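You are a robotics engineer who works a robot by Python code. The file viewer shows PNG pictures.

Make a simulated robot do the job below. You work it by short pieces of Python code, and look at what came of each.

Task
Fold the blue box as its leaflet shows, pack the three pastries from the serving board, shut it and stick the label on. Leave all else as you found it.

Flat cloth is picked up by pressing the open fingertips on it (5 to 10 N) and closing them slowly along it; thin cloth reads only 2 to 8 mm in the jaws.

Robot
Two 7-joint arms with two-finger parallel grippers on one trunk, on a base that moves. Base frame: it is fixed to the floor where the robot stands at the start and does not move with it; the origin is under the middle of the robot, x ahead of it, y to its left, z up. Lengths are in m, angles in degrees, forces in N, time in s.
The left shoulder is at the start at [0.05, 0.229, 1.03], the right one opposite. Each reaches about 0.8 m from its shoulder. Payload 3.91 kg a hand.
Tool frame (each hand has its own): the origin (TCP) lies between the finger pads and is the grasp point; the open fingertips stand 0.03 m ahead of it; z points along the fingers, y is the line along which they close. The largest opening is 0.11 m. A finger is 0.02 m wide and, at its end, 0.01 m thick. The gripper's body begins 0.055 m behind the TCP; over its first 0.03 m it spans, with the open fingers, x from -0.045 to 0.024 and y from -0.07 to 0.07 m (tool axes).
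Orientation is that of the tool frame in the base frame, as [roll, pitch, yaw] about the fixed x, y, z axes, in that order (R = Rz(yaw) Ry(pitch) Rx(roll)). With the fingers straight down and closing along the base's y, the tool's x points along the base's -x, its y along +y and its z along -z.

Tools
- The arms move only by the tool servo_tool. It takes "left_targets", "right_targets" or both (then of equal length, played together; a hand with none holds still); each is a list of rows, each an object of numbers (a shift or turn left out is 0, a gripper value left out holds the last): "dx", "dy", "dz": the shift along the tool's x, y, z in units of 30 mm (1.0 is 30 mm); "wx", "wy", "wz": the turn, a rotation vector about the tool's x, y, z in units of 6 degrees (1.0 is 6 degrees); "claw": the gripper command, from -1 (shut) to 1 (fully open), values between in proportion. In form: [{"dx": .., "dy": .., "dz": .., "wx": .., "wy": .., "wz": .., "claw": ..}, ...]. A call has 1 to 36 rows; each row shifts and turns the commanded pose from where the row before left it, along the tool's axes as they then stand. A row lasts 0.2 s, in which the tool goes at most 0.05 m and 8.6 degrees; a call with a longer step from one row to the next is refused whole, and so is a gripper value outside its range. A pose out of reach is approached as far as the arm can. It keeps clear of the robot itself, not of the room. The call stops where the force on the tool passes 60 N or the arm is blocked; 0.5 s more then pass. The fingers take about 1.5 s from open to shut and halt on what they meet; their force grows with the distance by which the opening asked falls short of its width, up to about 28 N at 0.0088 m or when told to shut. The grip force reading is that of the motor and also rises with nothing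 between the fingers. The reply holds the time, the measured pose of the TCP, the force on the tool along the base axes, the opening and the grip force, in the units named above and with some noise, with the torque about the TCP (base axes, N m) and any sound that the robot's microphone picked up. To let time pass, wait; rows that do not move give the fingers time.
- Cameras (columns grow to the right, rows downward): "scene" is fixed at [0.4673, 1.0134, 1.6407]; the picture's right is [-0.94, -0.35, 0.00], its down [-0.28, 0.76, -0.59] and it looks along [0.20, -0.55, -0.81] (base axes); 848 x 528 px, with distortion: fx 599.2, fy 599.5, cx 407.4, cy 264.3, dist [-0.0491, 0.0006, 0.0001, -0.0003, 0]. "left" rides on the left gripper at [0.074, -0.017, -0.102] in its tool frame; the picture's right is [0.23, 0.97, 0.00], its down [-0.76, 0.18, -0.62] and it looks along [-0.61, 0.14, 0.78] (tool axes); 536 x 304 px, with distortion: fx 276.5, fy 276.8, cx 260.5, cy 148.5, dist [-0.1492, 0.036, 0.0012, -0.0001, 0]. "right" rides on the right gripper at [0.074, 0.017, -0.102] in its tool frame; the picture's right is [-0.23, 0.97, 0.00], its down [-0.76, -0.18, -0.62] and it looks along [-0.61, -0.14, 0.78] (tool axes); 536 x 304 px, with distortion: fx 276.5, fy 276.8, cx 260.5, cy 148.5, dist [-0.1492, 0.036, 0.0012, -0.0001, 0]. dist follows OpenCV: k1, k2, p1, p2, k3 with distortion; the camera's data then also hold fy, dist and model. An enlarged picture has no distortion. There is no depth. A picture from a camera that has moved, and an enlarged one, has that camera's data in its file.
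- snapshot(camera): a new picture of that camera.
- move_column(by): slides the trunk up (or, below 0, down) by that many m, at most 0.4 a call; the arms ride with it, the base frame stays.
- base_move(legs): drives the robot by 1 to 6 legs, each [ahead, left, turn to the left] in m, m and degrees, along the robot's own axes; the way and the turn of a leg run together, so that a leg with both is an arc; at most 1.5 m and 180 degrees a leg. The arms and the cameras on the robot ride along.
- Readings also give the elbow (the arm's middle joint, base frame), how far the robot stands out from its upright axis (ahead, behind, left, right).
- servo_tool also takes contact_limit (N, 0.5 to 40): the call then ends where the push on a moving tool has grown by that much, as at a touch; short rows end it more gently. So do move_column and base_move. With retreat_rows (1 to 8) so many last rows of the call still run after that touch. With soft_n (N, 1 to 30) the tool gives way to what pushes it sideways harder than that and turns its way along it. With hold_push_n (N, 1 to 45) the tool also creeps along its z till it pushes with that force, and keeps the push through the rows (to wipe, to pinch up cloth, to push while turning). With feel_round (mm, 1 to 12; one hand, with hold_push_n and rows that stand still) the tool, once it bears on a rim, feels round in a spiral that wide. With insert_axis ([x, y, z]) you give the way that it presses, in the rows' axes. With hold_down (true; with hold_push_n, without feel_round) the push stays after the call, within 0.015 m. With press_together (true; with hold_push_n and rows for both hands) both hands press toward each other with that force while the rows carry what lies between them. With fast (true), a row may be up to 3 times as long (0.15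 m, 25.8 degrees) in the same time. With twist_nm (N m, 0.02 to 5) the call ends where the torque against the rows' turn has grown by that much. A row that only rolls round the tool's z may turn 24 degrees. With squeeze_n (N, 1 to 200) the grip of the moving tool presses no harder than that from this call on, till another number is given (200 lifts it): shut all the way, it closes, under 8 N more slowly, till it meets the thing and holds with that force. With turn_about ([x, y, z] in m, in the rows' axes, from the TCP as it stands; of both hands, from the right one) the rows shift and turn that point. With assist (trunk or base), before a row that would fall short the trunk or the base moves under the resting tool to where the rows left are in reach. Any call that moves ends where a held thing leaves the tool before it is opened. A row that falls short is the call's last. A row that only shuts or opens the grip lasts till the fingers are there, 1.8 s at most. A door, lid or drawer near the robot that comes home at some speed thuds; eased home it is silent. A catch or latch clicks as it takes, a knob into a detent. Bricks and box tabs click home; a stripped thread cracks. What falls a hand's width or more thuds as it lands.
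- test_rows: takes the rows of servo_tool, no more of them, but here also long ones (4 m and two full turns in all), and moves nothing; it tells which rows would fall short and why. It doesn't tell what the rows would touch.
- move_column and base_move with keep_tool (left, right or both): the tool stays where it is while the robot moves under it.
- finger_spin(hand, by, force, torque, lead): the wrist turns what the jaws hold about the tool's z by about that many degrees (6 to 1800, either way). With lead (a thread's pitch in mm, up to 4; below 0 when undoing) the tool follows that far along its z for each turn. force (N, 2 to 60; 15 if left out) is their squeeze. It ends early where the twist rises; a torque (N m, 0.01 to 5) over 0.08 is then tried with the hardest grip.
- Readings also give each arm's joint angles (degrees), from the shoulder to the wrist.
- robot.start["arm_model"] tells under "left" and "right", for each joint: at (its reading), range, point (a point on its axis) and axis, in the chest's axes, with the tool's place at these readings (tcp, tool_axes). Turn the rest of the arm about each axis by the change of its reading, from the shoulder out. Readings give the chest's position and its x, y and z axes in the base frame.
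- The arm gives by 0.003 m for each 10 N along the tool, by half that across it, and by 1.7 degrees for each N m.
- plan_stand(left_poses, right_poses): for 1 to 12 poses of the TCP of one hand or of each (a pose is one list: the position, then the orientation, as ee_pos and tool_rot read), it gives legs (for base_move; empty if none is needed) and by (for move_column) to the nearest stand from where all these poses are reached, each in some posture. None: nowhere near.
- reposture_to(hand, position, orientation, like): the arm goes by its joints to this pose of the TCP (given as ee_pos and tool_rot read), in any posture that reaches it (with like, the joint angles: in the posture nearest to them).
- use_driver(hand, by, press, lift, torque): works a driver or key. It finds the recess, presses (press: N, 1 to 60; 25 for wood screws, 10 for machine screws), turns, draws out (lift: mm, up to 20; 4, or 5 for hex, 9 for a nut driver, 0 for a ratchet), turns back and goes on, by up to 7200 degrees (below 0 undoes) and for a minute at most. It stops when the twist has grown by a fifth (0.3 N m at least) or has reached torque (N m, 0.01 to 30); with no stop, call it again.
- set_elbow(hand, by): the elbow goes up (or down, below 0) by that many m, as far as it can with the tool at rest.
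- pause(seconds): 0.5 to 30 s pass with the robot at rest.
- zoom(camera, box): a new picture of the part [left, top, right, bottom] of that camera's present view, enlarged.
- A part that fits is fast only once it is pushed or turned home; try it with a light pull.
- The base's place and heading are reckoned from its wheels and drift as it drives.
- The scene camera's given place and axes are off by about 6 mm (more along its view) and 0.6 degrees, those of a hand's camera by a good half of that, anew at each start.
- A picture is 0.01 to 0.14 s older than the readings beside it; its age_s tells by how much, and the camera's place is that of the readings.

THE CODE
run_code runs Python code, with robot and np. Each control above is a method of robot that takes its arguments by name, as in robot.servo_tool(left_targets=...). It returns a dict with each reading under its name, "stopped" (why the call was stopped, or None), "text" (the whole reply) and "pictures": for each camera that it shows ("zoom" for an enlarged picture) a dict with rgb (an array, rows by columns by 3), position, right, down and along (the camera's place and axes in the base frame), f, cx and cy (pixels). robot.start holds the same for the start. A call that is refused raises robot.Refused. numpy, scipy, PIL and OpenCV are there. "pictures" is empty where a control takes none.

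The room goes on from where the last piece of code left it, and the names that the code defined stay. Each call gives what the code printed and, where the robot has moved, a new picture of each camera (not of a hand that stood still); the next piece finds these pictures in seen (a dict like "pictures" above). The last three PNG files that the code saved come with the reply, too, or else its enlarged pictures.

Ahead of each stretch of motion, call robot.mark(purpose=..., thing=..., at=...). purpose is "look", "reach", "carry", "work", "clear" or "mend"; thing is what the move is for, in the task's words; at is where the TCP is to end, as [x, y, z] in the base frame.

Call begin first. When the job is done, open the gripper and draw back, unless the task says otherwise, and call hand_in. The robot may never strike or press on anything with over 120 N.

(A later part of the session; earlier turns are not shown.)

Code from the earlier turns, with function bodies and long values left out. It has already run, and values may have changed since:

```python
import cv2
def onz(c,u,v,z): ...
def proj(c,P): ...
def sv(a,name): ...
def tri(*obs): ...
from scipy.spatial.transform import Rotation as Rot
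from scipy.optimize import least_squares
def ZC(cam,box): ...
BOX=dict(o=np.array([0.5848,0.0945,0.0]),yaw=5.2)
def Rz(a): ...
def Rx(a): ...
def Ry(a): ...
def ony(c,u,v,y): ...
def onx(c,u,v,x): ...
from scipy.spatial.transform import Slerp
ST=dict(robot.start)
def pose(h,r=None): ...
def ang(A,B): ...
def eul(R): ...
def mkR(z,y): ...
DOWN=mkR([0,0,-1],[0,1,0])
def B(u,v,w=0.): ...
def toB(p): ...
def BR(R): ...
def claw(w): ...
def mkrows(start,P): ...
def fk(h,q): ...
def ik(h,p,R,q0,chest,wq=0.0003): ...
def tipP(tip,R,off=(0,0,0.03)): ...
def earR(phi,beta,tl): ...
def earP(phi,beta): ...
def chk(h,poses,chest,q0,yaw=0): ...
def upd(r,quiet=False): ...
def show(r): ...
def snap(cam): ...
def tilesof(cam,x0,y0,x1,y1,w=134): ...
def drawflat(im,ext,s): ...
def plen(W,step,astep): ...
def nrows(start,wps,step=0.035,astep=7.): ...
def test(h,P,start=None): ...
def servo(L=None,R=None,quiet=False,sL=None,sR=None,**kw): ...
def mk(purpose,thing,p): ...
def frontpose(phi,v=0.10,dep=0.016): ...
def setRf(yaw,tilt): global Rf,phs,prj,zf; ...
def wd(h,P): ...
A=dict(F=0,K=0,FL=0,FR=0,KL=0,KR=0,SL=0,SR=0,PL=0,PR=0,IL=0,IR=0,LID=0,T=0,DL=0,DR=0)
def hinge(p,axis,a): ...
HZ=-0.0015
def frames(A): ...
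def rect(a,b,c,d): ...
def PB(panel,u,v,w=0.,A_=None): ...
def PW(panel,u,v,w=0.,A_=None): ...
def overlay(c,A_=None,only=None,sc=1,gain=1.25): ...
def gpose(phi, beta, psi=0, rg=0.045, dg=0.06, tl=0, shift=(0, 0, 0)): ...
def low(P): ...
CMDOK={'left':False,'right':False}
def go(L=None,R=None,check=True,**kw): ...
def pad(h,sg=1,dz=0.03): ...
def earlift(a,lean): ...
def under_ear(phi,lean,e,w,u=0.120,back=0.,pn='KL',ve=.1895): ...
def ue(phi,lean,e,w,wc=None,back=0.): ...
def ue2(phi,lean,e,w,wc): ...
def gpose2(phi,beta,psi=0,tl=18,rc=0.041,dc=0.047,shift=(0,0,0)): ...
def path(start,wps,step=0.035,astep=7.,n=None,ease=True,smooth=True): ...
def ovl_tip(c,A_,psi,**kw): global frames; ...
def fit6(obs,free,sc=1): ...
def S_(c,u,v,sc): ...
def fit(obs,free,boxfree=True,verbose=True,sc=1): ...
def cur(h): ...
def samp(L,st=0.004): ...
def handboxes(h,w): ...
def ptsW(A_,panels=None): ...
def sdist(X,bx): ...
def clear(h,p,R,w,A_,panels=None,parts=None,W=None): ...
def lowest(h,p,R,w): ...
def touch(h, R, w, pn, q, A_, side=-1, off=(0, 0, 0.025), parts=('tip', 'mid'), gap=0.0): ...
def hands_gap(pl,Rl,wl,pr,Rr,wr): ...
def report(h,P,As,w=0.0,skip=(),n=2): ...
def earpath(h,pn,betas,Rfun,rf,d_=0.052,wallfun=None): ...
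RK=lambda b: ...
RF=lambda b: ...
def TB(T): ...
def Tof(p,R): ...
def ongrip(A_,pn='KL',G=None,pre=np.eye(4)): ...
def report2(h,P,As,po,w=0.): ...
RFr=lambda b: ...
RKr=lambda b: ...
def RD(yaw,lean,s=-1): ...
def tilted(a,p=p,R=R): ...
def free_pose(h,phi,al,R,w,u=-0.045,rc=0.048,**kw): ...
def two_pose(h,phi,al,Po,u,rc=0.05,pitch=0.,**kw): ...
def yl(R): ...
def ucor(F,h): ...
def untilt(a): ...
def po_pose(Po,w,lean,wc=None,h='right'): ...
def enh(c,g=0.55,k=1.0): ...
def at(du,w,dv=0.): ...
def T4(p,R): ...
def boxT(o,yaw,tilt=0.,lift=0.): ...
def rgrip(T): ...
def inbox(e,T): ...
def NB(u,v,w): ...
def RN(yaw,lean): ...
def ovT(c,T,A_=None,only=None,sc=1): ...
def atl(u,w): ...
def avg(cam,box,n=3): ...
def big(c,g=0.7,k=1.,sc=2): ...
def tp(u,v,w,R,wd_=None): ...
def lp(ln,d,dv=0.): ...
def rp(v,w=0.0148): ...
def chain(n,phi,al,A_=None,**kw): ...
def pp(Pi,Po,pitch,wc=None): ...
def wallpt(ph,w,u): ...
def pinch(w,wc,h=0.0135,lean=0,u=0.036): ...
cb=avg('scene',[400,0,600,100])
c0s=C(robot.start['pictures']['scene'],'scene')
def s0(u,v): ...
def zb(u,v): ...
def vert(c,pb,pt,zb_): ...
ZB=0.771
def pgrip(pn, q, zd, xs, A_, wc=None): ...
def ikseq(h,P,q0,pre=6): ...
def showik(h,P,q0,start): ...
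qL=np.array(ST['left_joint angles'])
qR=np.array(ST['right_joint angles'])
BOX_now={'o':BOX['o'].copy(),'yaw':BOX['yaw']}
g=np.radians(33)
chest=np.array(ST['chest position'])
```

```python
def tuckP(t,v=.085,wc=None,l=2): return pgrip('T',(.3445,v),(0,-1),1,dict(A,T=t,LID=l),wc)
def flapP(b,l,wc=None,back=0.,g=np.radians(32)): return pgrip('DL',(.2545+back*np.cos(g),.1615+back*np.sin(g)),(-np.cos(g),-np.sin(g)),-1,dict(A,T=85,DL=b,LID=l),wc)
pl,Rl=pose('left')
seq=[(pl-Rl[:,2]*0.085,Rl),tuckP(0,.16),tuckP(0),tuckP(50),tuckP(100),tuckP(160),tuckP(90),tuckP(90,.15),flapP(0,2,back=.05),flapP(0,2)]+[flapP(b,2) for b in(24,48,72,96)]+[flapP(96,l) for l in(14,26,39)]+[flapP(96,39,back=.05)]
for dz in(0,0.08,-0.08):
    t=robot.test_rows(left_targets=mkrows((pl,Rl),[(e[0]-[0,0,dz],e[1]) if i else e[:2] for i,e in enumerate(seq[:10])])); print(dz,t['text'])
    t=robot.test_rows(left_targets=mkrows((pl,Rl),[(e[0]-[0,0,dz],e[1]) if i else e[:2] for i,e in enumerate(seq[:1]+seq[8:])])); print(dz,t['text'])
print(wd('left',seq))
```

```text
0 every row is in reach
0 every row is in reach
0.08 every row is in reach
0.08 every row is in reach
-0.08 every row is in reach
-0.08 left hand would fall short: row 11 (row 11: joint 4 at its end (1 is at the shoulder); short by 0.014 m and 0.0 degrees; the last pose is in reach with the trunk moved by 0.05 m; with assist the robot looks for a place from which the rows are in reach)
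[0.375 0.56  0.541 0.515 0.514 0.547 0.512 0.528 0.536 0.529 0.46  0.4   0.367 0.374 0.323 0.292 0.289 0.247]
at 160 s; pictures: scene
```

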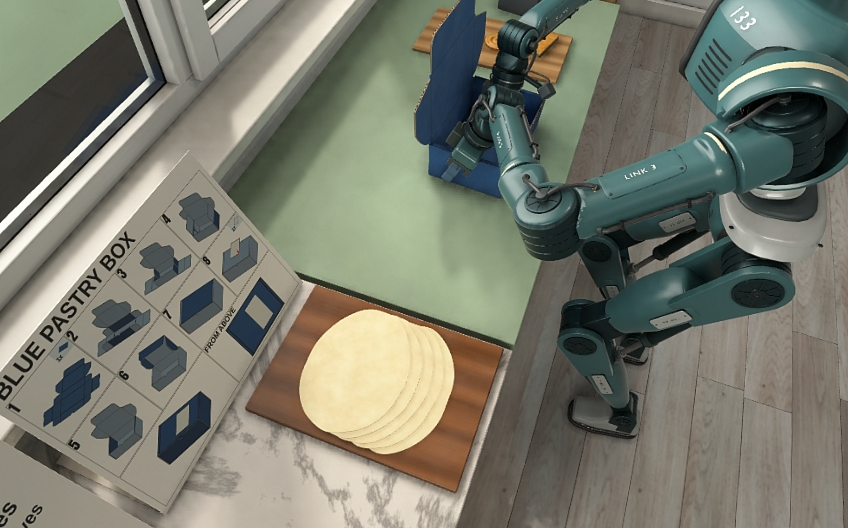

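```python
A.update(SL=90,PL=85,IL=95,LID=2,T=0,DL=0,DR=0); W=ptsW(A,None)
c0=cur('left'); pl,Rl=pose('left'); print((c0[0]-pl)*1000)
uu_=Rz(BOX['yaw'])[:,0]; vv=Rz(BOX['yaw'])[:,1]
Lw=tuckP(0,.165,0.035); Lm=Slerp([0,1],Rot.from_matrix([Rl,Lw[1]]))
PL=[(c0[0],c0[1],.026),(c0[0],c0[1],.026),(pl+[0,0,-.004],Rl,.026)]
PL+=path(PL[-1][:2],[(pl+[0,0,.04]-uu_*0.012,Rl,.026),(pl+[0,0,.085]-uu_*0.022,Lm(.04).as_matrix(),.026),(tipP(B(0.035,0.16,0.17),Lm(.4).as_matrix()),Lm(.4).as_matrix(),.03),(tipP(B(0.07,0.185,0.245),Lm(.8).as_matrix()),Lm(.8).as_matrix(),.035),Lw],step=.04,astep=8)
def RY(psi,pitch=0.): return Rz(psi)@Ry(-pitch)@DOWN
print(RY(0,13)[:,2])
cR=cur('right'); pr,Rr0=pose('right')
SL_c=np.array([0.592,-0.334]); Rs=RY(73)
PR=[(cR[0],cR[1],0.)]*4
PR+=path(cR,[(pr+[0,-0.004,.04],RD(0,13),0.),(pr+[0,-0.03,.098],RY(6)@Rx(6),0.),(tipP([0.598,-0.12,0.875],RY(28)),RY(28),.05),(tipP([0.594,-0.25,0.865],RY(58)),RY(58),.075),(tipP([SL_c[0],SL_c[1],0.835],Rs),Rs,.075)],step=.042,astep=8)
print(len(PL),len(PR))
for i in range(max(len(PL),len(PR))):
    e=PL[min(i,len(PL)-1)]; f=PR[min(i,len(PR)-1)]
    a=clear('left',*e,A,W=W)[0]; b=clear('right',*f,A,W=W)[0]; print(i,round(a[0]*1000),a[1:],'|',round(b[0]*1000),b[1:],'|',hands_gap(*e,*f)[0])
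test('left',PL,c0); test('right',PR,cR)
q=chk('right',[x[:2] for x in PR[4::4]+[PR[-1]]],chest,qR)
```

```text
[ -1.5  -0.9 -14. ]
[ 0.225   0.     -0.9744]
23 18
0 -11 ('IL', 'rail') | -3 ('base', 'tip-') | 0.042
1 -11 ('IL', 'rail') | -3 ('base', 'tip-') | 0.042
2 -4 ('IL', 'rail') | -3 ('base', 'tip-') | 0.043
3 6 ('PL', 'mid+') | -3 ('base', 'tip-') | 0.044
4 6 ('SL', 'tip+') | 14 ('IR', 'rail') | 0.046
5 17 ('PL', 'tip+') | 43 ('LID', 'motor') | 0.048
6 33 ('PL', 'tip+') | 43 ('LID', 'motor') | 0.054
7 46 ('DL', 'motor') | 42 ('LID', 'motor') | 0.065
8 34 ('T', 'rail') | 29 ('IR', 'tip-') | 0.105
9 30 ('T', 'rail') | 32 ('IR', 'tip+') | 0.17
10 31 ('DL', 'mid-') | 36 ('PR', 'tip+') | 0.237
11 23 ('DL', 'mid-') | 48 ('DR', 'motor') | 0.287
12 17 ('DL', 'mid-') | 62 ('DR', 'motor') | 0.331
13 14 ('DL', 'tip-') | 82 ('DR', 'motor') | 0.374
14 13 ('DL', 'tip-') | 107 ('DR', 'motor') | 0.415
15 20 ('DL', 'tip-') | 139 ('DR', 'motor') | 0.462
16 29 ('DL', 'tip-') | 172 ('DR', 'motor') | 0.509
17 37 ('DL', 'tip-') | 188 ('DR', 'motor') | 0.533
18 44 ('DL', 'tip-') | 188 ('DR', 'motor') | 0.537
19 49 ('DL', 'tip-') | 188 ('DR', 'motor') | 0.538
20 52 ('DL', 'tip-') | 188 ('DR', 'motor') | 0.533
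21 54 ('DL', 'tip-') | 188 ('DR', 'motor') | 0.526
22 55 ('DL', 'tip+') | 188 ('DR', 'motor') | 0.521
left 23 every row is in reach
right 18 right hand would fall short: row 14, 15, 16, 17, 18 (row 14: joint 7 at its end (1 is at the shoulder); short by 0.019 m and 5.0 degrees; another posture of the arm reaches the last pose; with assist the robot looks for a place from which the rows are in reach)
  err 0.0mm 0.0deg q [  69   28  -87   94 -104   71 -111] elbow [ 0.47 -0.28  1.03] wrist [ 0.6  -0.01  1.  ]
  err 0.0mm 0.0deg q [  82   28  -89   98  -99   92 -121] elbow [ 0.48 -0.28  1.1 ] wrist [ 0.6  -0.    1.09]
  err 0.0mm 0.0deg q [  82   56  -88  107  -95   87 -168] elbow [ 0.39 -0.39  1.11] wrist [ 0.6  -0.17  1.09]
  err 36.4mm 26.4deg q [ 119   60 -147  116 -114   60 -172] elbow [ 0.36 -0.41  1.2 ] wrist [ 0.54 -0.24  1.03]
  err 40.8mm 29.3deg q [ 117   61 -147  115 -119   60 -172] elbow [ 0.35 -0.42  1.19] wrist [ 0.53 -0.25  1.02]
at 160 s; pictures: scene
```

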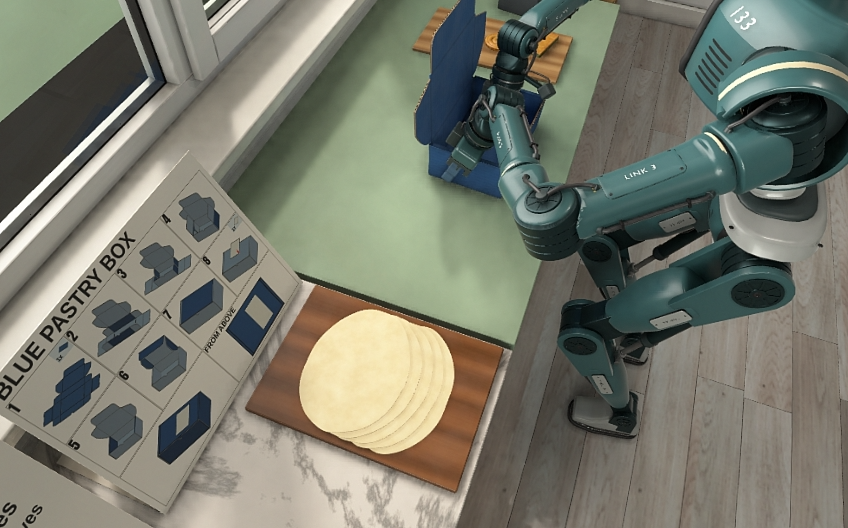

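```python
Rs=RY(-107)
PR=[(cR[0],cR[1],0.)]*4
PR+=path(cR,[(pr+[0,-0.004,.04],RD(0,13),0.),(pr+[0,-0.03,.098],RY(-14)@Rx(6),0.),(tipP([0.594,-0.12,0.875],RY(-42)),RY(-42),.05),(tipP([0.592,-0.25,0.865],RY(-82)),RY(-82),.075),(tipP([SL_c[0],SL_c[1],0.83],Rs),Rs,.075)],step=.042,astep=8)
print(len(PR),[(round(c[0]*1000),c[1],c[2]) for c in [clear('right',*f,A,W=W)[0] for f in PR[4:]]])
print(min(hands_gap(*PL[min(i,len(PL)-1)],*PR[i])[0] for i in range(len(PR))))
mk('reach','pastry: the spinach slice',PR[-1][0])
r=go(L=PL,R=PR,squeeze_n=200)
cr=snap('right'); cl=snap('left'); cs=avg('scene',[410,30,570,210])
sv(cv2.resize(cr['rgb'],None,fx=2,fy=2,interpolation=cv2.INTER_CUBIC),'a.png'); sv(overlay(cs,sc=1.5),'b.png'); sv(overlay(cl,sc=2),'c.png')
```

```text
21 [(13, 'IR', 'rail'), (44, 'LID', 'motor'), (43, 'LID', 'motor'), (40, 'LID', 'motor'), (29, 'IR', 'tip-'), (34, 'IR', 'tip+'), (33, 'PR', 'tip+'), (38, 'DR', 'rail'), (35, 'DR', 'rail'), (50, 'DR', 'rail'), (61, 'DR', 'rail'), (78, 'DR', 'rail'), (87, 'DR', 'cam'), (89, 'DR', 'cam'), (102, 'DR', 'cam'), (126, 'DR', 'cam'), (140, 'DR', 'cam')]
0.042
t=166.1 stopped=None
 l tcp [0.7242 0.2568 1.0283] tipB [0.0893 0.1667 0.2653] rot [89.9, -87.8, -4.5] F [0.4, 0.8, -0.3] T [0.0, -0.02, 0.01] w 0.0350 g 0.0 q [ 60  35 -45  54 144 -86  97]
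 r tcp [ 0.592  -0.3345  0.8581] tipB [ 0.0076 -0.4036  0.0651] rot [180.0, -0.2, 72.8] F [-0.5, 1.1, -0.1] T [0.0, 0.02, -0.03] w 0.0751 g 0.0 q [ 70  72 -81  96 -97  80 -48]
 left joints allow a turn about the tool's z of: [280.0, -80.0] | right joints allow a turn about the tool's z of: [220.0, -120.0] | stops so far: 1, the hardest at 73 N
  miss left [ 1.6  1.8 -0.5] mm 0.6 deg
  miss right [ 0.  -0.5 -1.9] mm 0.3 deg
at 166 s; pictures: scene, right, left, a.png, b.png, c.png
```

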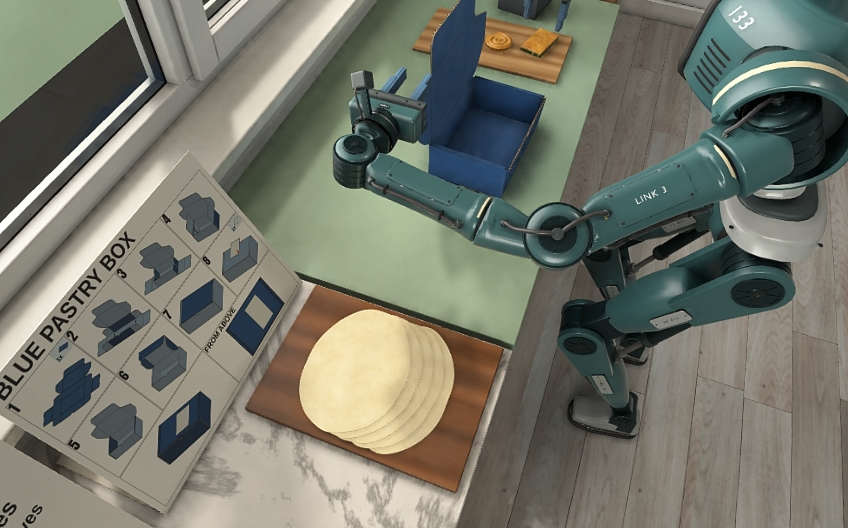

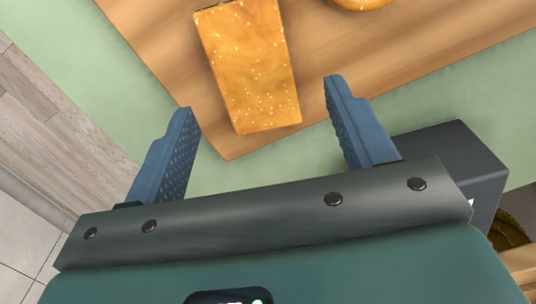

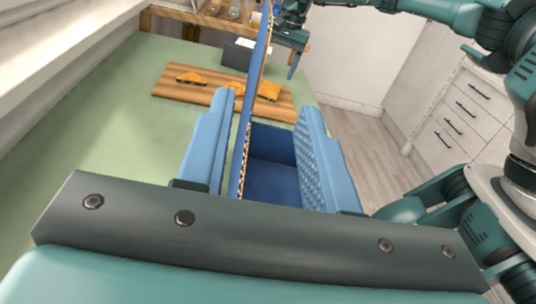

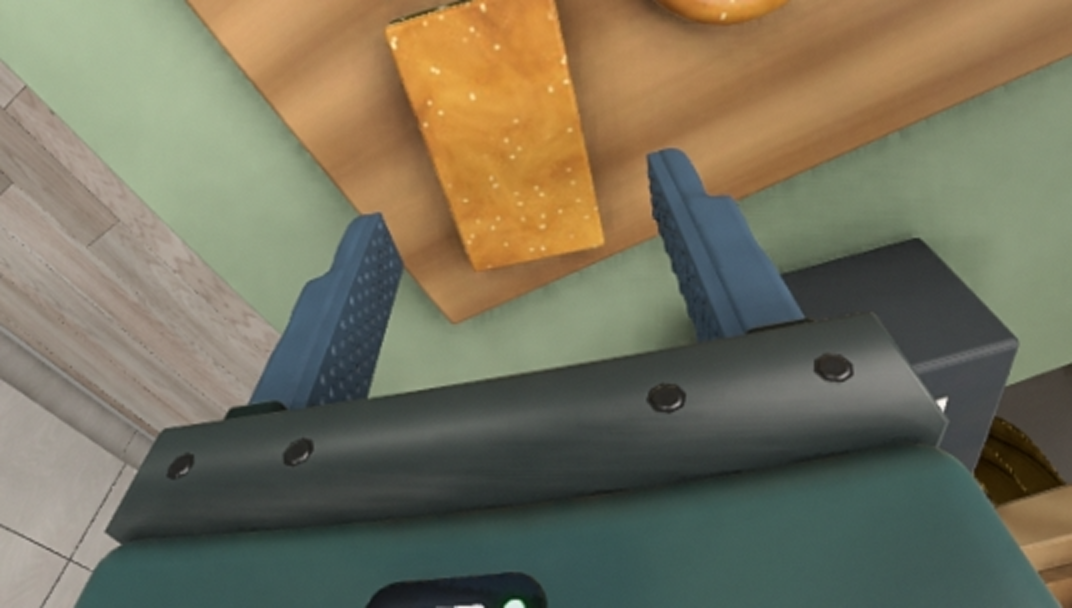

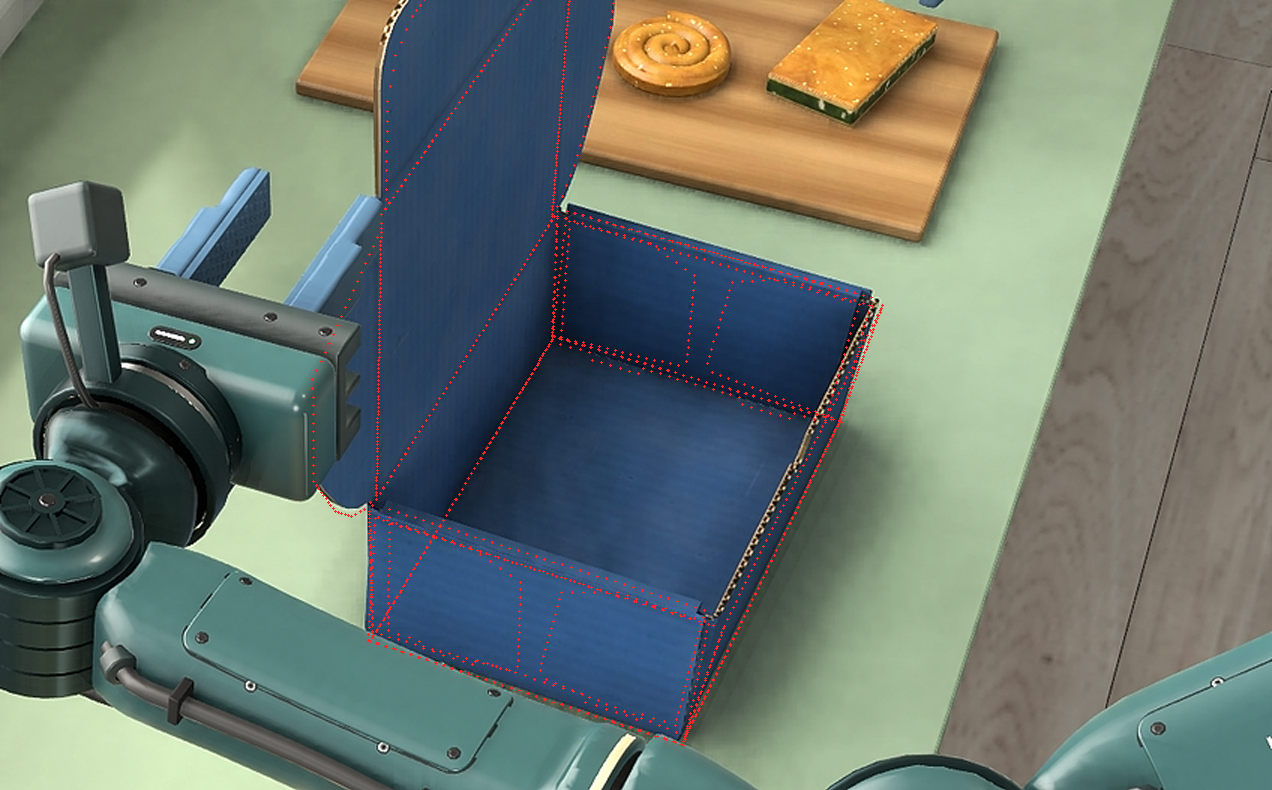

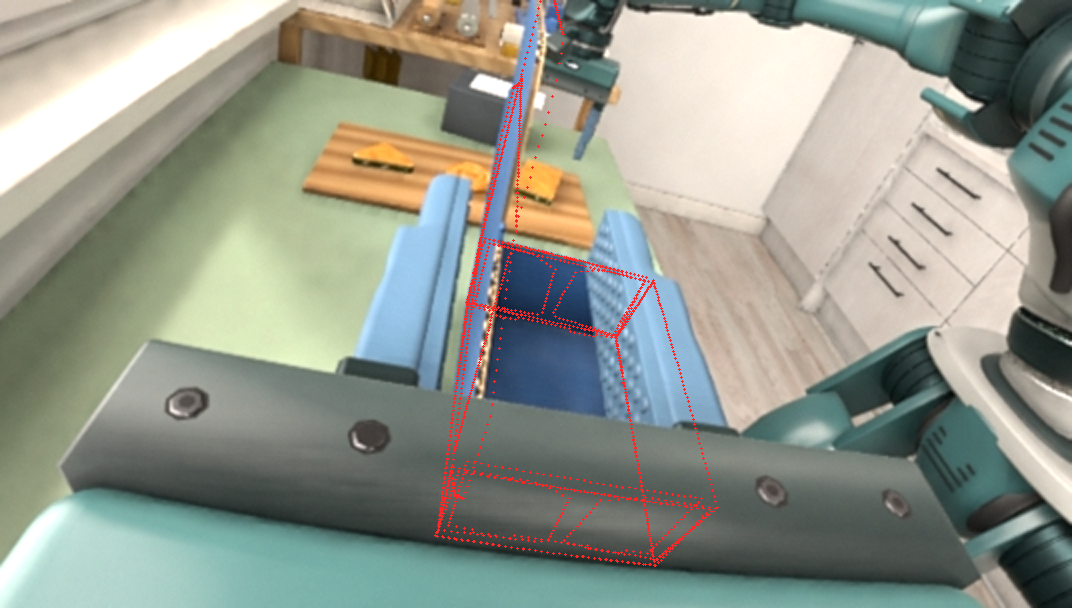

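```python
def T2(*obs): return tri(*[(c,(p[0]+.5)/sc-.5,(p[1]+.5)/sc-.5) for c,p,sc in obs])
print('slice near-front',T2((cs,(854,109),1.5),(cr,(386,26),2)))
print('slice far-front',T2((cs,(938,21),1.5),(cr,(477,271),2)))
print('board corner',T2((cs,(999,32),1.5),(cr,(455,324),2)))
def O(c,p,sc,z): return onz(c,(p[0]+.5)/sc-.5,(p[1]+.5)/sc-.5,z)
for z_ in(0.781,0.784):
    print(z_,[O(cr,p,2,z_).round(4) for p in((386,26),(477,271),(605,247))],[O(cs,p,1.5,z_).round(4) for p in((854,109),(938,21),(766,80))])
print(vert(cs,((852+.5)/1.5-.5,(126+.5)/1.5-.5),((854+.5)/1.5-.5,(109+.5)/1.5-.5),0.77))
o=[S_(cs,*p,1.5)+(pn,q) for p,pn,q in [((367,628),'base',(.078,.1215,-.002)),((683,740),'base',(-.078,.1215,-.002)),((702,616),'SL',(-.078,.1975,-.002)),((372,510),'SL',(.078,.1975,-.002)),((872,291),'SR',(-.078,-.1975,-.002)),((877,299),'F',(-.154,-.118,HZ)),((714,619),'F',(-.154,.118,HZ))]]
fit(o,['F'])
```

```text
slice near-front (array([ 0.5769, -0.2778,  0.7808]), [0.0011, 0.0011])
slice far-front (array([ 0.5496, -0.3714,  0.7844]), [0.0008, 0.0008])
board corner (array([ 0.5158, -0.4013,  0.7674]), [0.0014, 0.0014])
0.781 [array([ 0.5758, -0.2781,  0.781 ]), array([ 0.5473, -0.374 ,  0.781 ]), array([ 0.598 , -0.3904,  0.781 ])] [array([ 0.5779, -0.2767,  0.781 ]), array([ 0.5505, -0.3758,  0.781 ]), array([ 0.6297, -0.2861,  0.781 ])]
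0.784 [array([ 0.5768, -0.2779,  0.784 ]), array([ 0.5487, -0.3722,  0.784 ]), array([ 0.5986, -0.3884,  0.784 ])] [array([ 0.5775, -0.2722,  0.784 ]), array([ 0.5502, -0.371 ,  0.784 ]), array([ 0.6291, -0.2816,  0.784 ])]
(array([ 0.577 , -0.2773,  0.77  ]), np.float64(0.7806))
box [0.6202 0.0639 0.    ] -5.38 {'F': 86.4} res mm [-0.6  2.5 -1.8 -0.1  0.8  0.6  0.3 -0.3 -0.   0.4  0.3 -0.5  0.1 -1.4]
at 166 s; pictures: none, as the robot has not moved
```

```python
Rs=RY(-107.2); CMDOK['right']=True
gp=tipP([0.5873,-0.3337,0.7722],Rs)
P=path(cur('right'),[(gp+[0,0,0.025],Rs,.072),(gp+[0,0,0.004],Rs,.068)],n=4)+[(gp,Rs,.066),(gp,Rs,0.)]
mk('reach','pastry: the spinach slice',gp)
r=go(R=P,squeeze_n=6)
cr=snap('right'); sv(cv2.resize(cr['rgb'],None,fx=2,fy=2,interpolation=cv2.INTER_CUBIC),'a.png')
cs=avg('scene',[500,15,580,65]); sv(cs['rgb'],'b.png')
```

```text
t=168.6 stopped=None
 l tcp [0.7241 0.2566 1.0283] tipB [0.0857 0.1716 0.2653] rot [91.2, -87.8, -6.1] F [-1.0, 0.2, -1.0] T [-0.02, -0.01, 0.0] w 0.0350 g 0.1 q [ 60  35 -45  55 144 -86  98]
 r tcp [ 0.5879 -0.3333  0.7991] tipB [ 0.0051 -0.3985  0.0061] rot [-180.0, 0.0, 72.8] F [0.3, 0.0, 2.9] T [0.0, 0.02, -0.01] w 0.0551 g 5.1 q [  63   70  -82   94 -100   74  -48]
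 right joints allow a turn about the tool's z of: [220.0, -120.0] | stops so far: 1, the hardest at 73 N
  miss right [ 0.6  0.4 -3.1] mm 0.0 deg
at 169 s; pictures: scene, right, a.png, b.png
```

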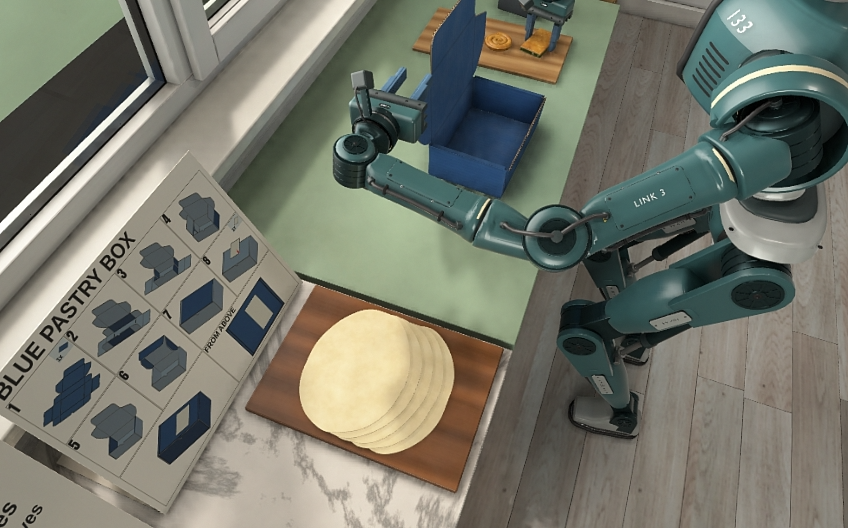

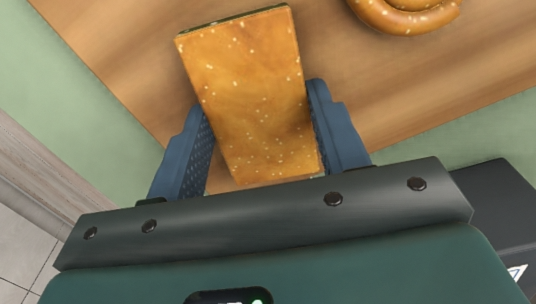

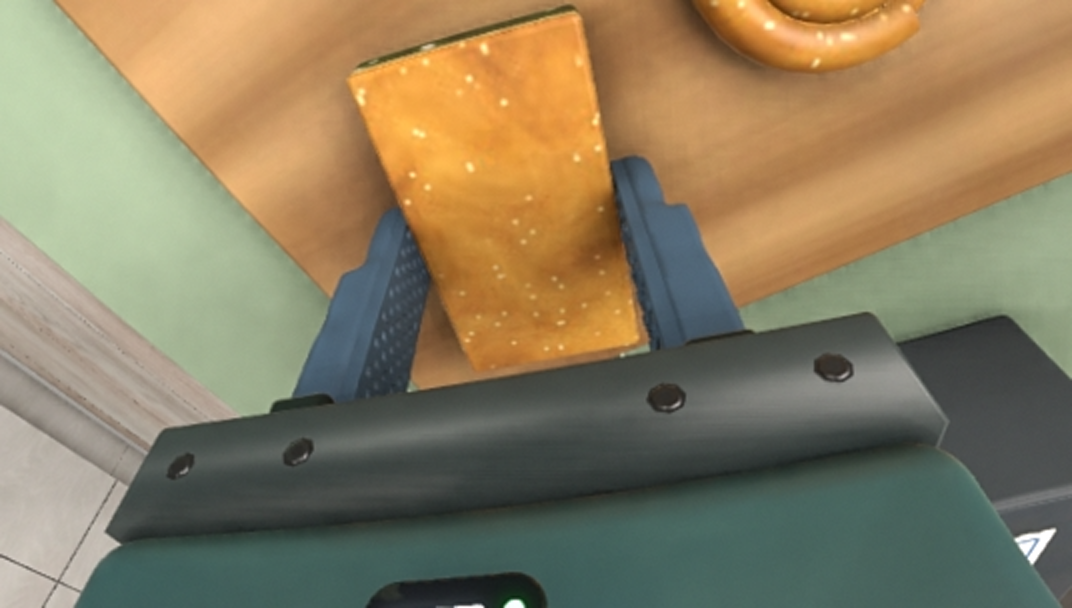

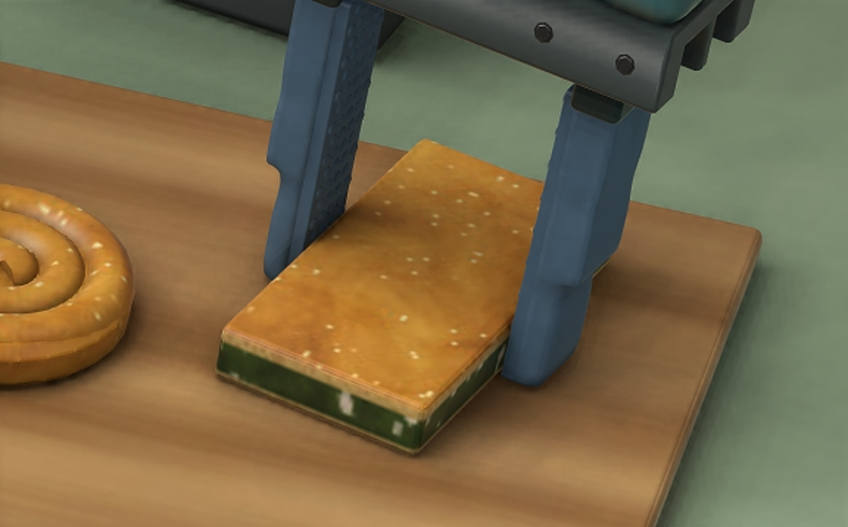

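```python
CMDOK['right']=False; p,R=pose('right'); W=ptsW(A,None); by=BOX['yaw']
def tw(xyz,R,w=None): return (tipP(xyz,R),R,w)
Re=RY(by)
P=path((p-[0,0,.001],R),[(p+[0,0,.035],R),tw([0.586,-0.27,0.862],RY(-90)),tw(B(-0.01,-0.14,0.108),RY(-45)),tw(B(0.004,0.0,0.102),RY(by-8)),tw(B(0.008,0.052,0.07),Re),tw(B(0.008,0.056,0.012),Re)],step=.04,astep=8)
print(len(P),[(round(c[0]*1000),c[1],c[2]) for c in [clear('right',f[0],f[1],.055,A,W=W)[0] for f in P]])
def slicegap(e,hx=.05,hy=.0275):
    bx=np.array([[-hx,hx],[-hy,hy],[.017,.03]]); return min((round(sdist((X-e[0])@e[1],bx)*1000-1.5),k) for k,X in W.items())
print([slicegap(e) for e in P]); print(min(hands_gap(*pose('left'),.035,e[0],e[1],.055)[0] for e in P))
mk('carry','pastry: the spinach slice',tipP(B(0.008,0.056,0.0),Re))
r=servo(R=P,sR=(p-[0,0,.001],R))
cr=snap('right'); sv(overlay(cr,sc=2),'a.png')
```

```text
17 [(135, 'DR', 'cam'), (125, 'DR', 'cam'), (100, 'DR', 'cam'), (86, 'DR', 'cam'), (86, 'DR', 'rail'), (58, 'DR', 'rail'), (44, 'DR', 'rail'), (32, 'DR', 'rail'), (31, 'PR', 'tip+'), (33, 'IR', 'tip+'), (30, 'IR', 'tip-'), (34, 'LID', 'motor'), (31, 'LID', 'motor'), (29, 'LID', 'motor'), (22, 'IL', 'tip+'), (14, 'IL', 'mid+'), (9, 'IL', 'fb+')]
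[(207, 'DR'), (183, 'DR'), (148, 'DR'), (119, 'DR'), (100, 'DR'), (86, 'PR'), (55, 'PR'), (33, 'PR'), (31, 'IR'), (31, 'IR'), (30, 'IR'), (27, 'LID'), (24, 'LID'), (23, 'LID'), (22, 'K'), (20, 'K'), (12, 'base')]
0.076
t=172.4 stopped=None
 l tcp [0.7243 0.2565 1.0282] tipB [0.086  0.1715 0.2652] rot [91.9, -87.8, -6.6] F [0.6, 0.2, 0.0] T [-0.01, 0.0, -0.02] w 0.0350 g 0.0 q [ 60  35 -45  55 144 -86  98]
 r tcp [0.6344 0.1179 0.807 ] tipB [0.0091 0.0552 0.014 ] rot [179.7, 0.0, 174.6] F [-0.2, 0.1, -0.8] T [-0.01, -0.01, 0.0] w 0.0546 g 5.0 q [  73    4  -91   70 -105   82 -107]
 right joints allow a turn about the tool's z of: [300.0, -60.0] | stops so far: 1, the hardest at 73 N
  miss right [ 1. -1.  2.] mm 0.3 deg
at 172 s; pictures: scene, right, a.png
```

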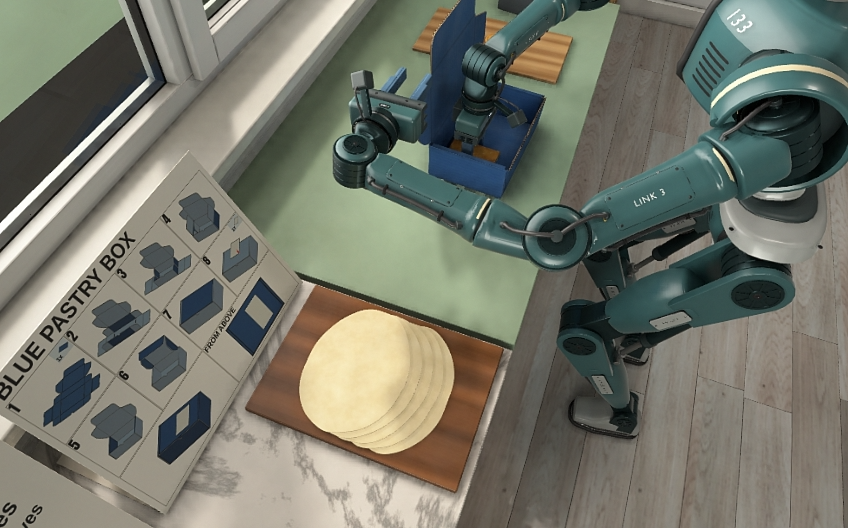

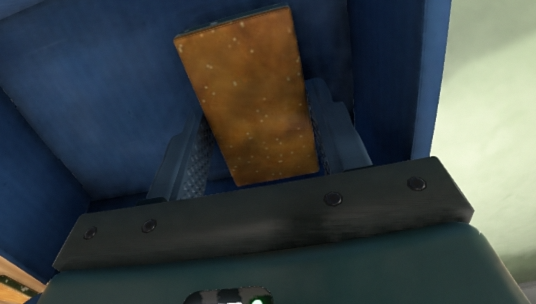

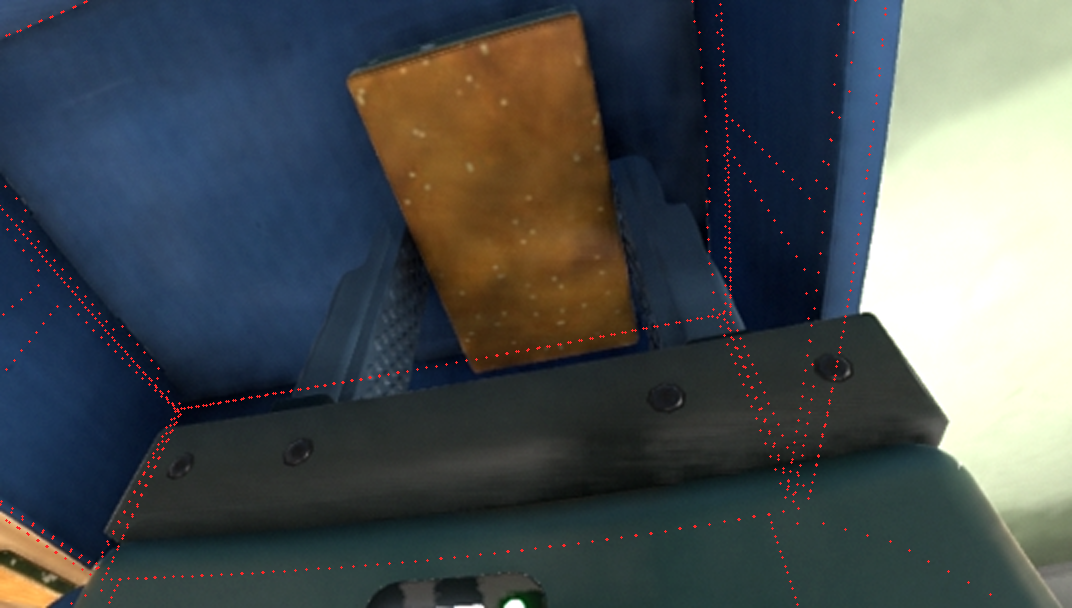

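```python
CMDOK['right']=False; p,R=pose('right')
P=[(p+vv*0.001-[0,0,d],R) for d in (0.006,0.010,0.0125,0.015,0.017)]
r=go(R=P,contact_limit=2.5)
cs_=avg('scene',[475,20,535,60]); 
# spiral outline from the earlier scene zoom
im=np.asarray(cs_['rgb']); sv(im,'b.png')
```

```text
t=174.1 stopped=stopped in row 5 (right hand): the force on the tool changed by as much as was asked; the commanded pose now lies on the row's line, as far along as the tool got
 l tcp [0.7242 0.2565 1.0281] tipB [0.0859 0.1715 0.2651] rot [91.6, -87.9, -6.2] F [-0.4, -0.8, 0.5] T [-0.01, -0.02, -0.02] w 0.0350 g 0.1 q [ 60  35 -45  55 144 -86  98]
 r tcp [0.6348 0.1211 0.7929] tipB [ 0.0092  0.0584 -0.0001] rot [179.8, 0.0, 174.5] F [0.5, 0.2, -0.1] T [-0.06, 0.02, 0.03] w 0.0546 g 4.9 q [  72    3  -92   69 -106   81 -108]
 right joints allow a turn about the tool's z of: [300.0, -60.0] | stops so far: 1, the hardest at 73 N | stopped in row 5 (right hand): the force on the tool changed by as much as was asked; the commanded pose now lies on the row's line, as far along as the tool got
  miss right [0.3 2.2 2.9] mm 0.1 deg
at 174 s; pictures: scene, right, b.png
```

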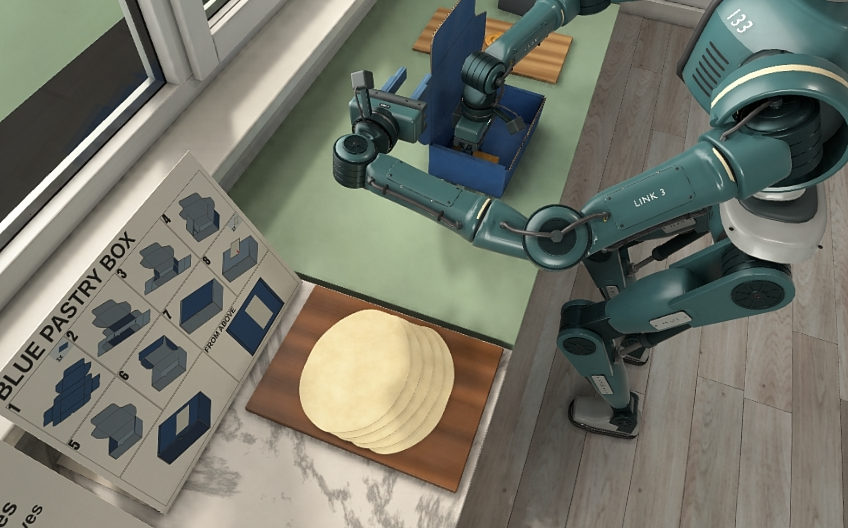

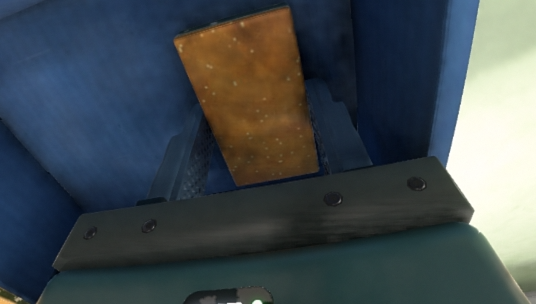

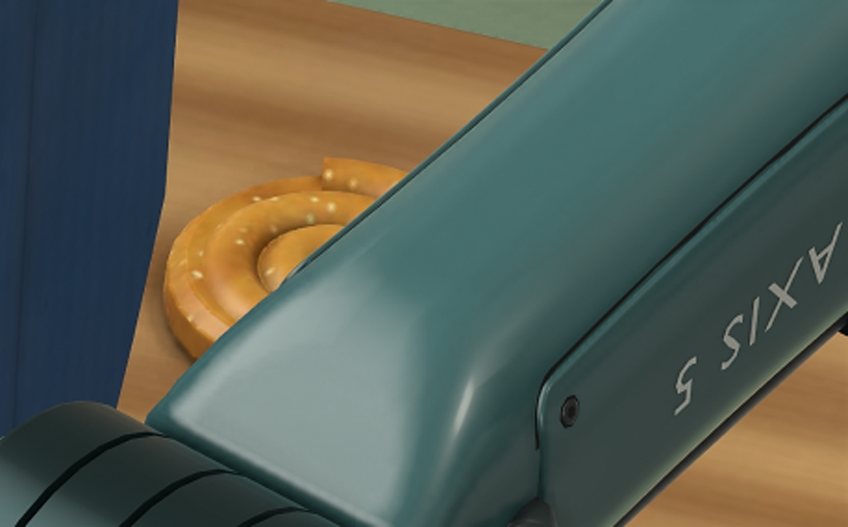

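```python
CMDOK['right']=False; p,R=pose('right'); Rg=RY(by,10); SP_c=np.array([0.688,-0.298])
P=[(p+[0,0,.0005],R,.063)]
P+=path(P[0][:2],[(p+[0,0,.03],R,.063),(p+[0,0,.075]-vv*0.008,R,.063),tw(B(0.006,-0.02,0.105),RY(by,2),.07),tw(B(0.008,-0.15,0.108),RY(by,5),.08),tw([0.645,-0.25,0.85],RY(by,9),.085),tw([SP_c[0],SP_c[1],0.815],Rg,.085)],step=.042)
print(len(P),[(round(c[0]*1000),c[1],c[2]) for c in [clear('right',*f,A,W=W)[0] for f in P]])
mk('clear','pastry: the spinach slice',P[4][0]); r=go(R=P[:1]); 
mk('reach','pastry: the spiral',P[-1][0]); r=go(R=P[1:])
cr=snap('right'); sv(cv2.resize(cr['rgb'],None,fx=2,fy=2,interpolation=cv2.INTER_CUBIC),'a.png')
cs=avg('scene',[410,10,570,200]); sv(overlay(cs,sc=1.5),'b.png')
```

```text
15 [(0, 'base', 'tip-'), (8, 'IL', 'mid+'), (14, 'IL', 'mid+'), (30, 'LID', 'motor'), (34, 'LID', 'motor'), (32, 'IR', 'tip-'), (32, 'PR', 'tip-'), (37, 'IR', 'tip+'), (30, 'PR', 'tip+'), (39, 'DR', 'motor'), (43, 'DR', 'rail'), (57, 'DR', 'rail'), (83, 'DR', 'fb+'), (104, 'DR', 'fb+'), (113, 'DR', 'fb+')]
t=174.6 stopped=None
 l tcp [0.7242 0.2565 1.0282] tipB [0.0859 0.1715 0.2652] rot [91.6, -87.8, -6.3] F [0.3, -0.9, -0.8] T [-0.03, 0.0, -0.02] w 0.0350 g 0.0 q [ 60  35 -45  55 144 -86  98]
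 r tcp [0.6348 0.121  0.7929] tipB [ 0.0092  0.0583 -0.0001] rot [179.8, 0.0, 174.5] F [-0.5, 0.7, -0.3] T [0.01, -0.01, -0.01] w 0.0628 g 0.2 q [  72    3  -92   69 -106   81 -108]
 right joints allow a turn about the tool's z of: [300.0, -60.0] | stops so far: 1, the hardest at 73 N
  miss right [ 0.  -0.1 -0.5] mm 0.0 deg
t=178.0 stopped=None
 l tcp [0.7242 0.2566 1.0282] tipB [0.0859 0.1716 0.2652] rot [91.8, -87.7, -6.5] F [0.2, 1.2, 0.5] T [0.0, 0.0, -0.02] w 0.0350 g 0.1 q [ 60  35 -45  55 144 -86  98]
 r tcp [ 0.684  -0.2988  0.8471] tipB [ 0.1027 -0.3551  0.0546] rot [-180.0, 10.0, 174.8] F [-1.1, 0.5, 1.0] T [-0.03, 0.0, -0.01] w 0.0848 g 0.1 q [  74   59  -85   85 -103   72 -148]
 right joints allow a turn about the tool's z of: [320.0, -20.0] | stops so far: 1, the hardest at 73 N
  miss right [ 1.2 -1.3  2.6] mm 0.2 deg
at 178 s; pictures: scene, right, a.png, b.png
```

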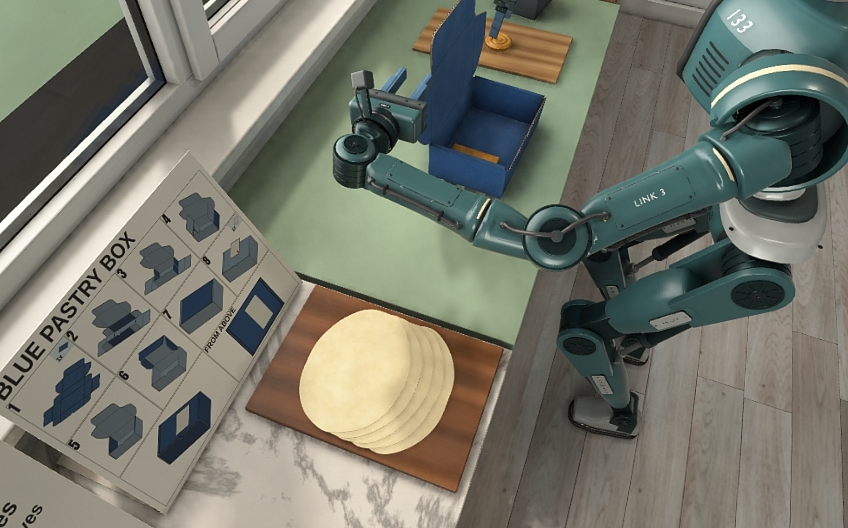

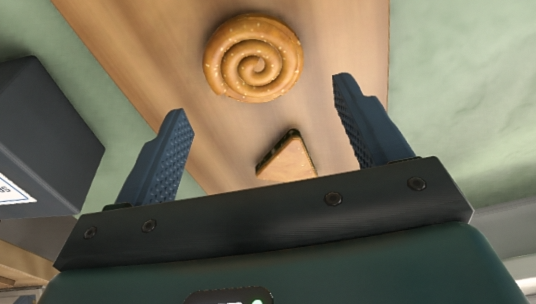

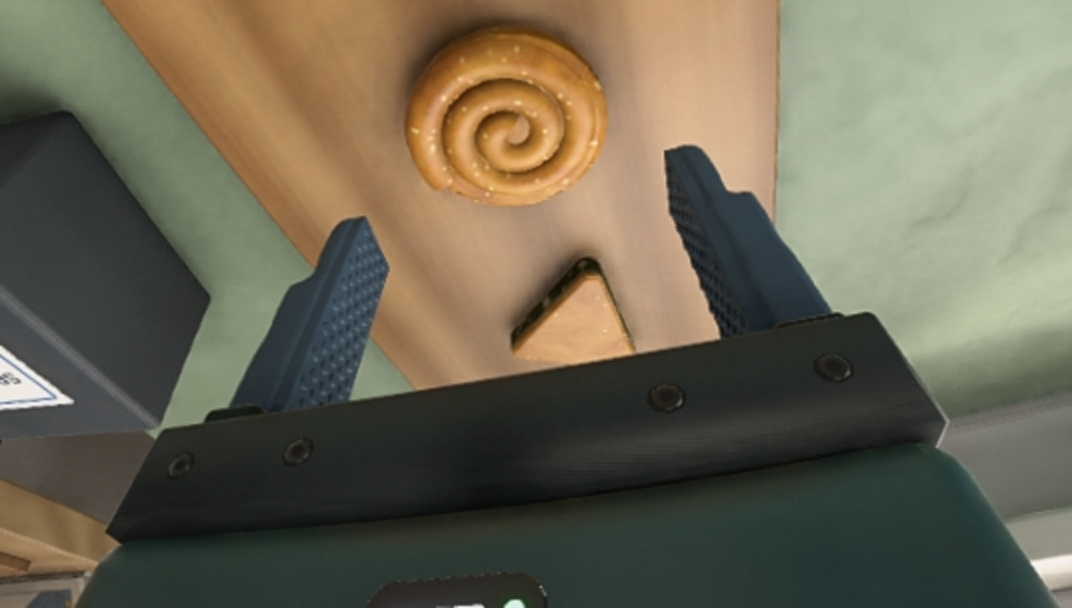

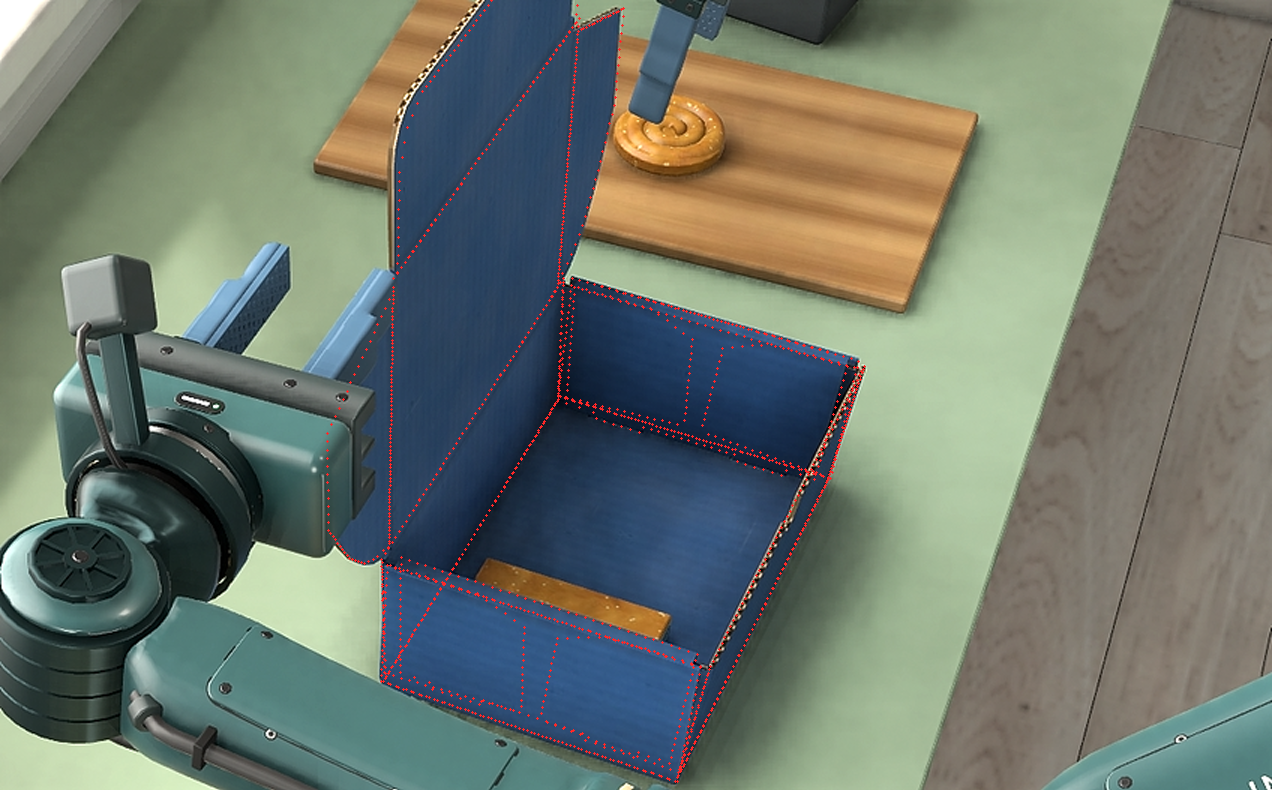

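```python
cr_sp=cr
pts=[(405,120),(420,70),(460,36),(510,26),(560,40),(595,72),(608,110),(597,155),(560,192),(510,206),(470,202),(425,180),(408,148)]
X=np.array([O(cr,p,2,0.776) for p in pts])[:,:2]
f=least_squares(lambda x:np.linalg.norm(X-x[:2],axis=1)-x[2],[0.688,-0.298,0.033]); print('spiral',f.x,(f.fun*1000).round(1))
print('tri top',[O(cr,p,2,0.782).round(4) for p in((594,272),(513,355),(632,350))],'bottom',[O(cr,p,2,0.769).round(4) for p in((588,258),(511,335))])
print('label corner',T2((cr,(75,403),2),(cl,(545,93),2)))
print('dispenser',[O(cr,p,2,0.76).round(4) for p in((68,112),(211,297))])
```

```text
spiral [ 0.6837 -0.3012  0.0342] [-1.  -0.6  0.1  0.3  0.2  0.2  0.1 -0.3 -0.3 -0.4  0.   1.6 -0. ]
tri top [array([ 0.7563, -0.2887,  0.782 ]), array([ 0.7993, -0.3392,  0.782 ]), array([ 0.8175, -0.2835,  0.782 ])] bottom [array([ 0.7607, -0.2907,  0.769 ]), array([ 0.8  , -0.34 ,  0.769])]
label corner (array([ 0.6187, -0.3303,  0.9024]), [0.0068, 0.0068])
dispenser [array([ 0.6242, -0.4522,  0.76  ]), array([ 0.728 , -0.4721,  0.76  ])]
at 178 s; pictures: none, as the robot has not moved
```

```python
CMDOK['right']=False
gp=tipP([0.6848,-0.3012,0.7722],Rg)
P=path(pose('right'),[(gp+[0,0,0.02],Rg,.085),(gp+[0,0,0.004],Rg,.082)],n=3)+[(gp,Rg,.08),(gp,Rg,0.)]
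mk('reach','pastry: the spiral',gp)
r=go(R=P,squeeze_n=6)
cr=snap('right'); sv(cv2.resize(cr['rgb'],None,fx=2,fy=2,interpolation=cv2.INTER_CUBIC),'a.png')
cs=avg('scene',[470,15,530,60]); sv(cs['rgb'],'b.png')
```

```text
t=180.4 stopped=None
 l tcp [0.724  0.2566 1.0282] tipB [0.0856 0.1716 0.2652] rot [91.4, -87.8, -6.2] F [0.3, -0.2, -0.8] T [0.01, 0.0, 0.0] w 0.0350 g 0.0 q [ 60  35 -45  55 144 -86  98]
 r tcp [ 0.6773 -0.301   0.8024] tipB [ 0.0964 -0.358   0.0099] rot [180.0, 10.3, 174.5] F [-0.4, 0.9, 2.1] T [0.03, 0.03, 0.02] w 0.0673 g 6.4 q [  69   58  -86   83 -105   66 -147]
 right joints allow a turn about the tool's z of: [320.0, -20.0] | stops so far: 1, the hardest at 73 N
  miss right [-2.3 -0.3  0.7] mm 0.3 deg
at 180 s; pictures: scene, right, a.png, b.png
```

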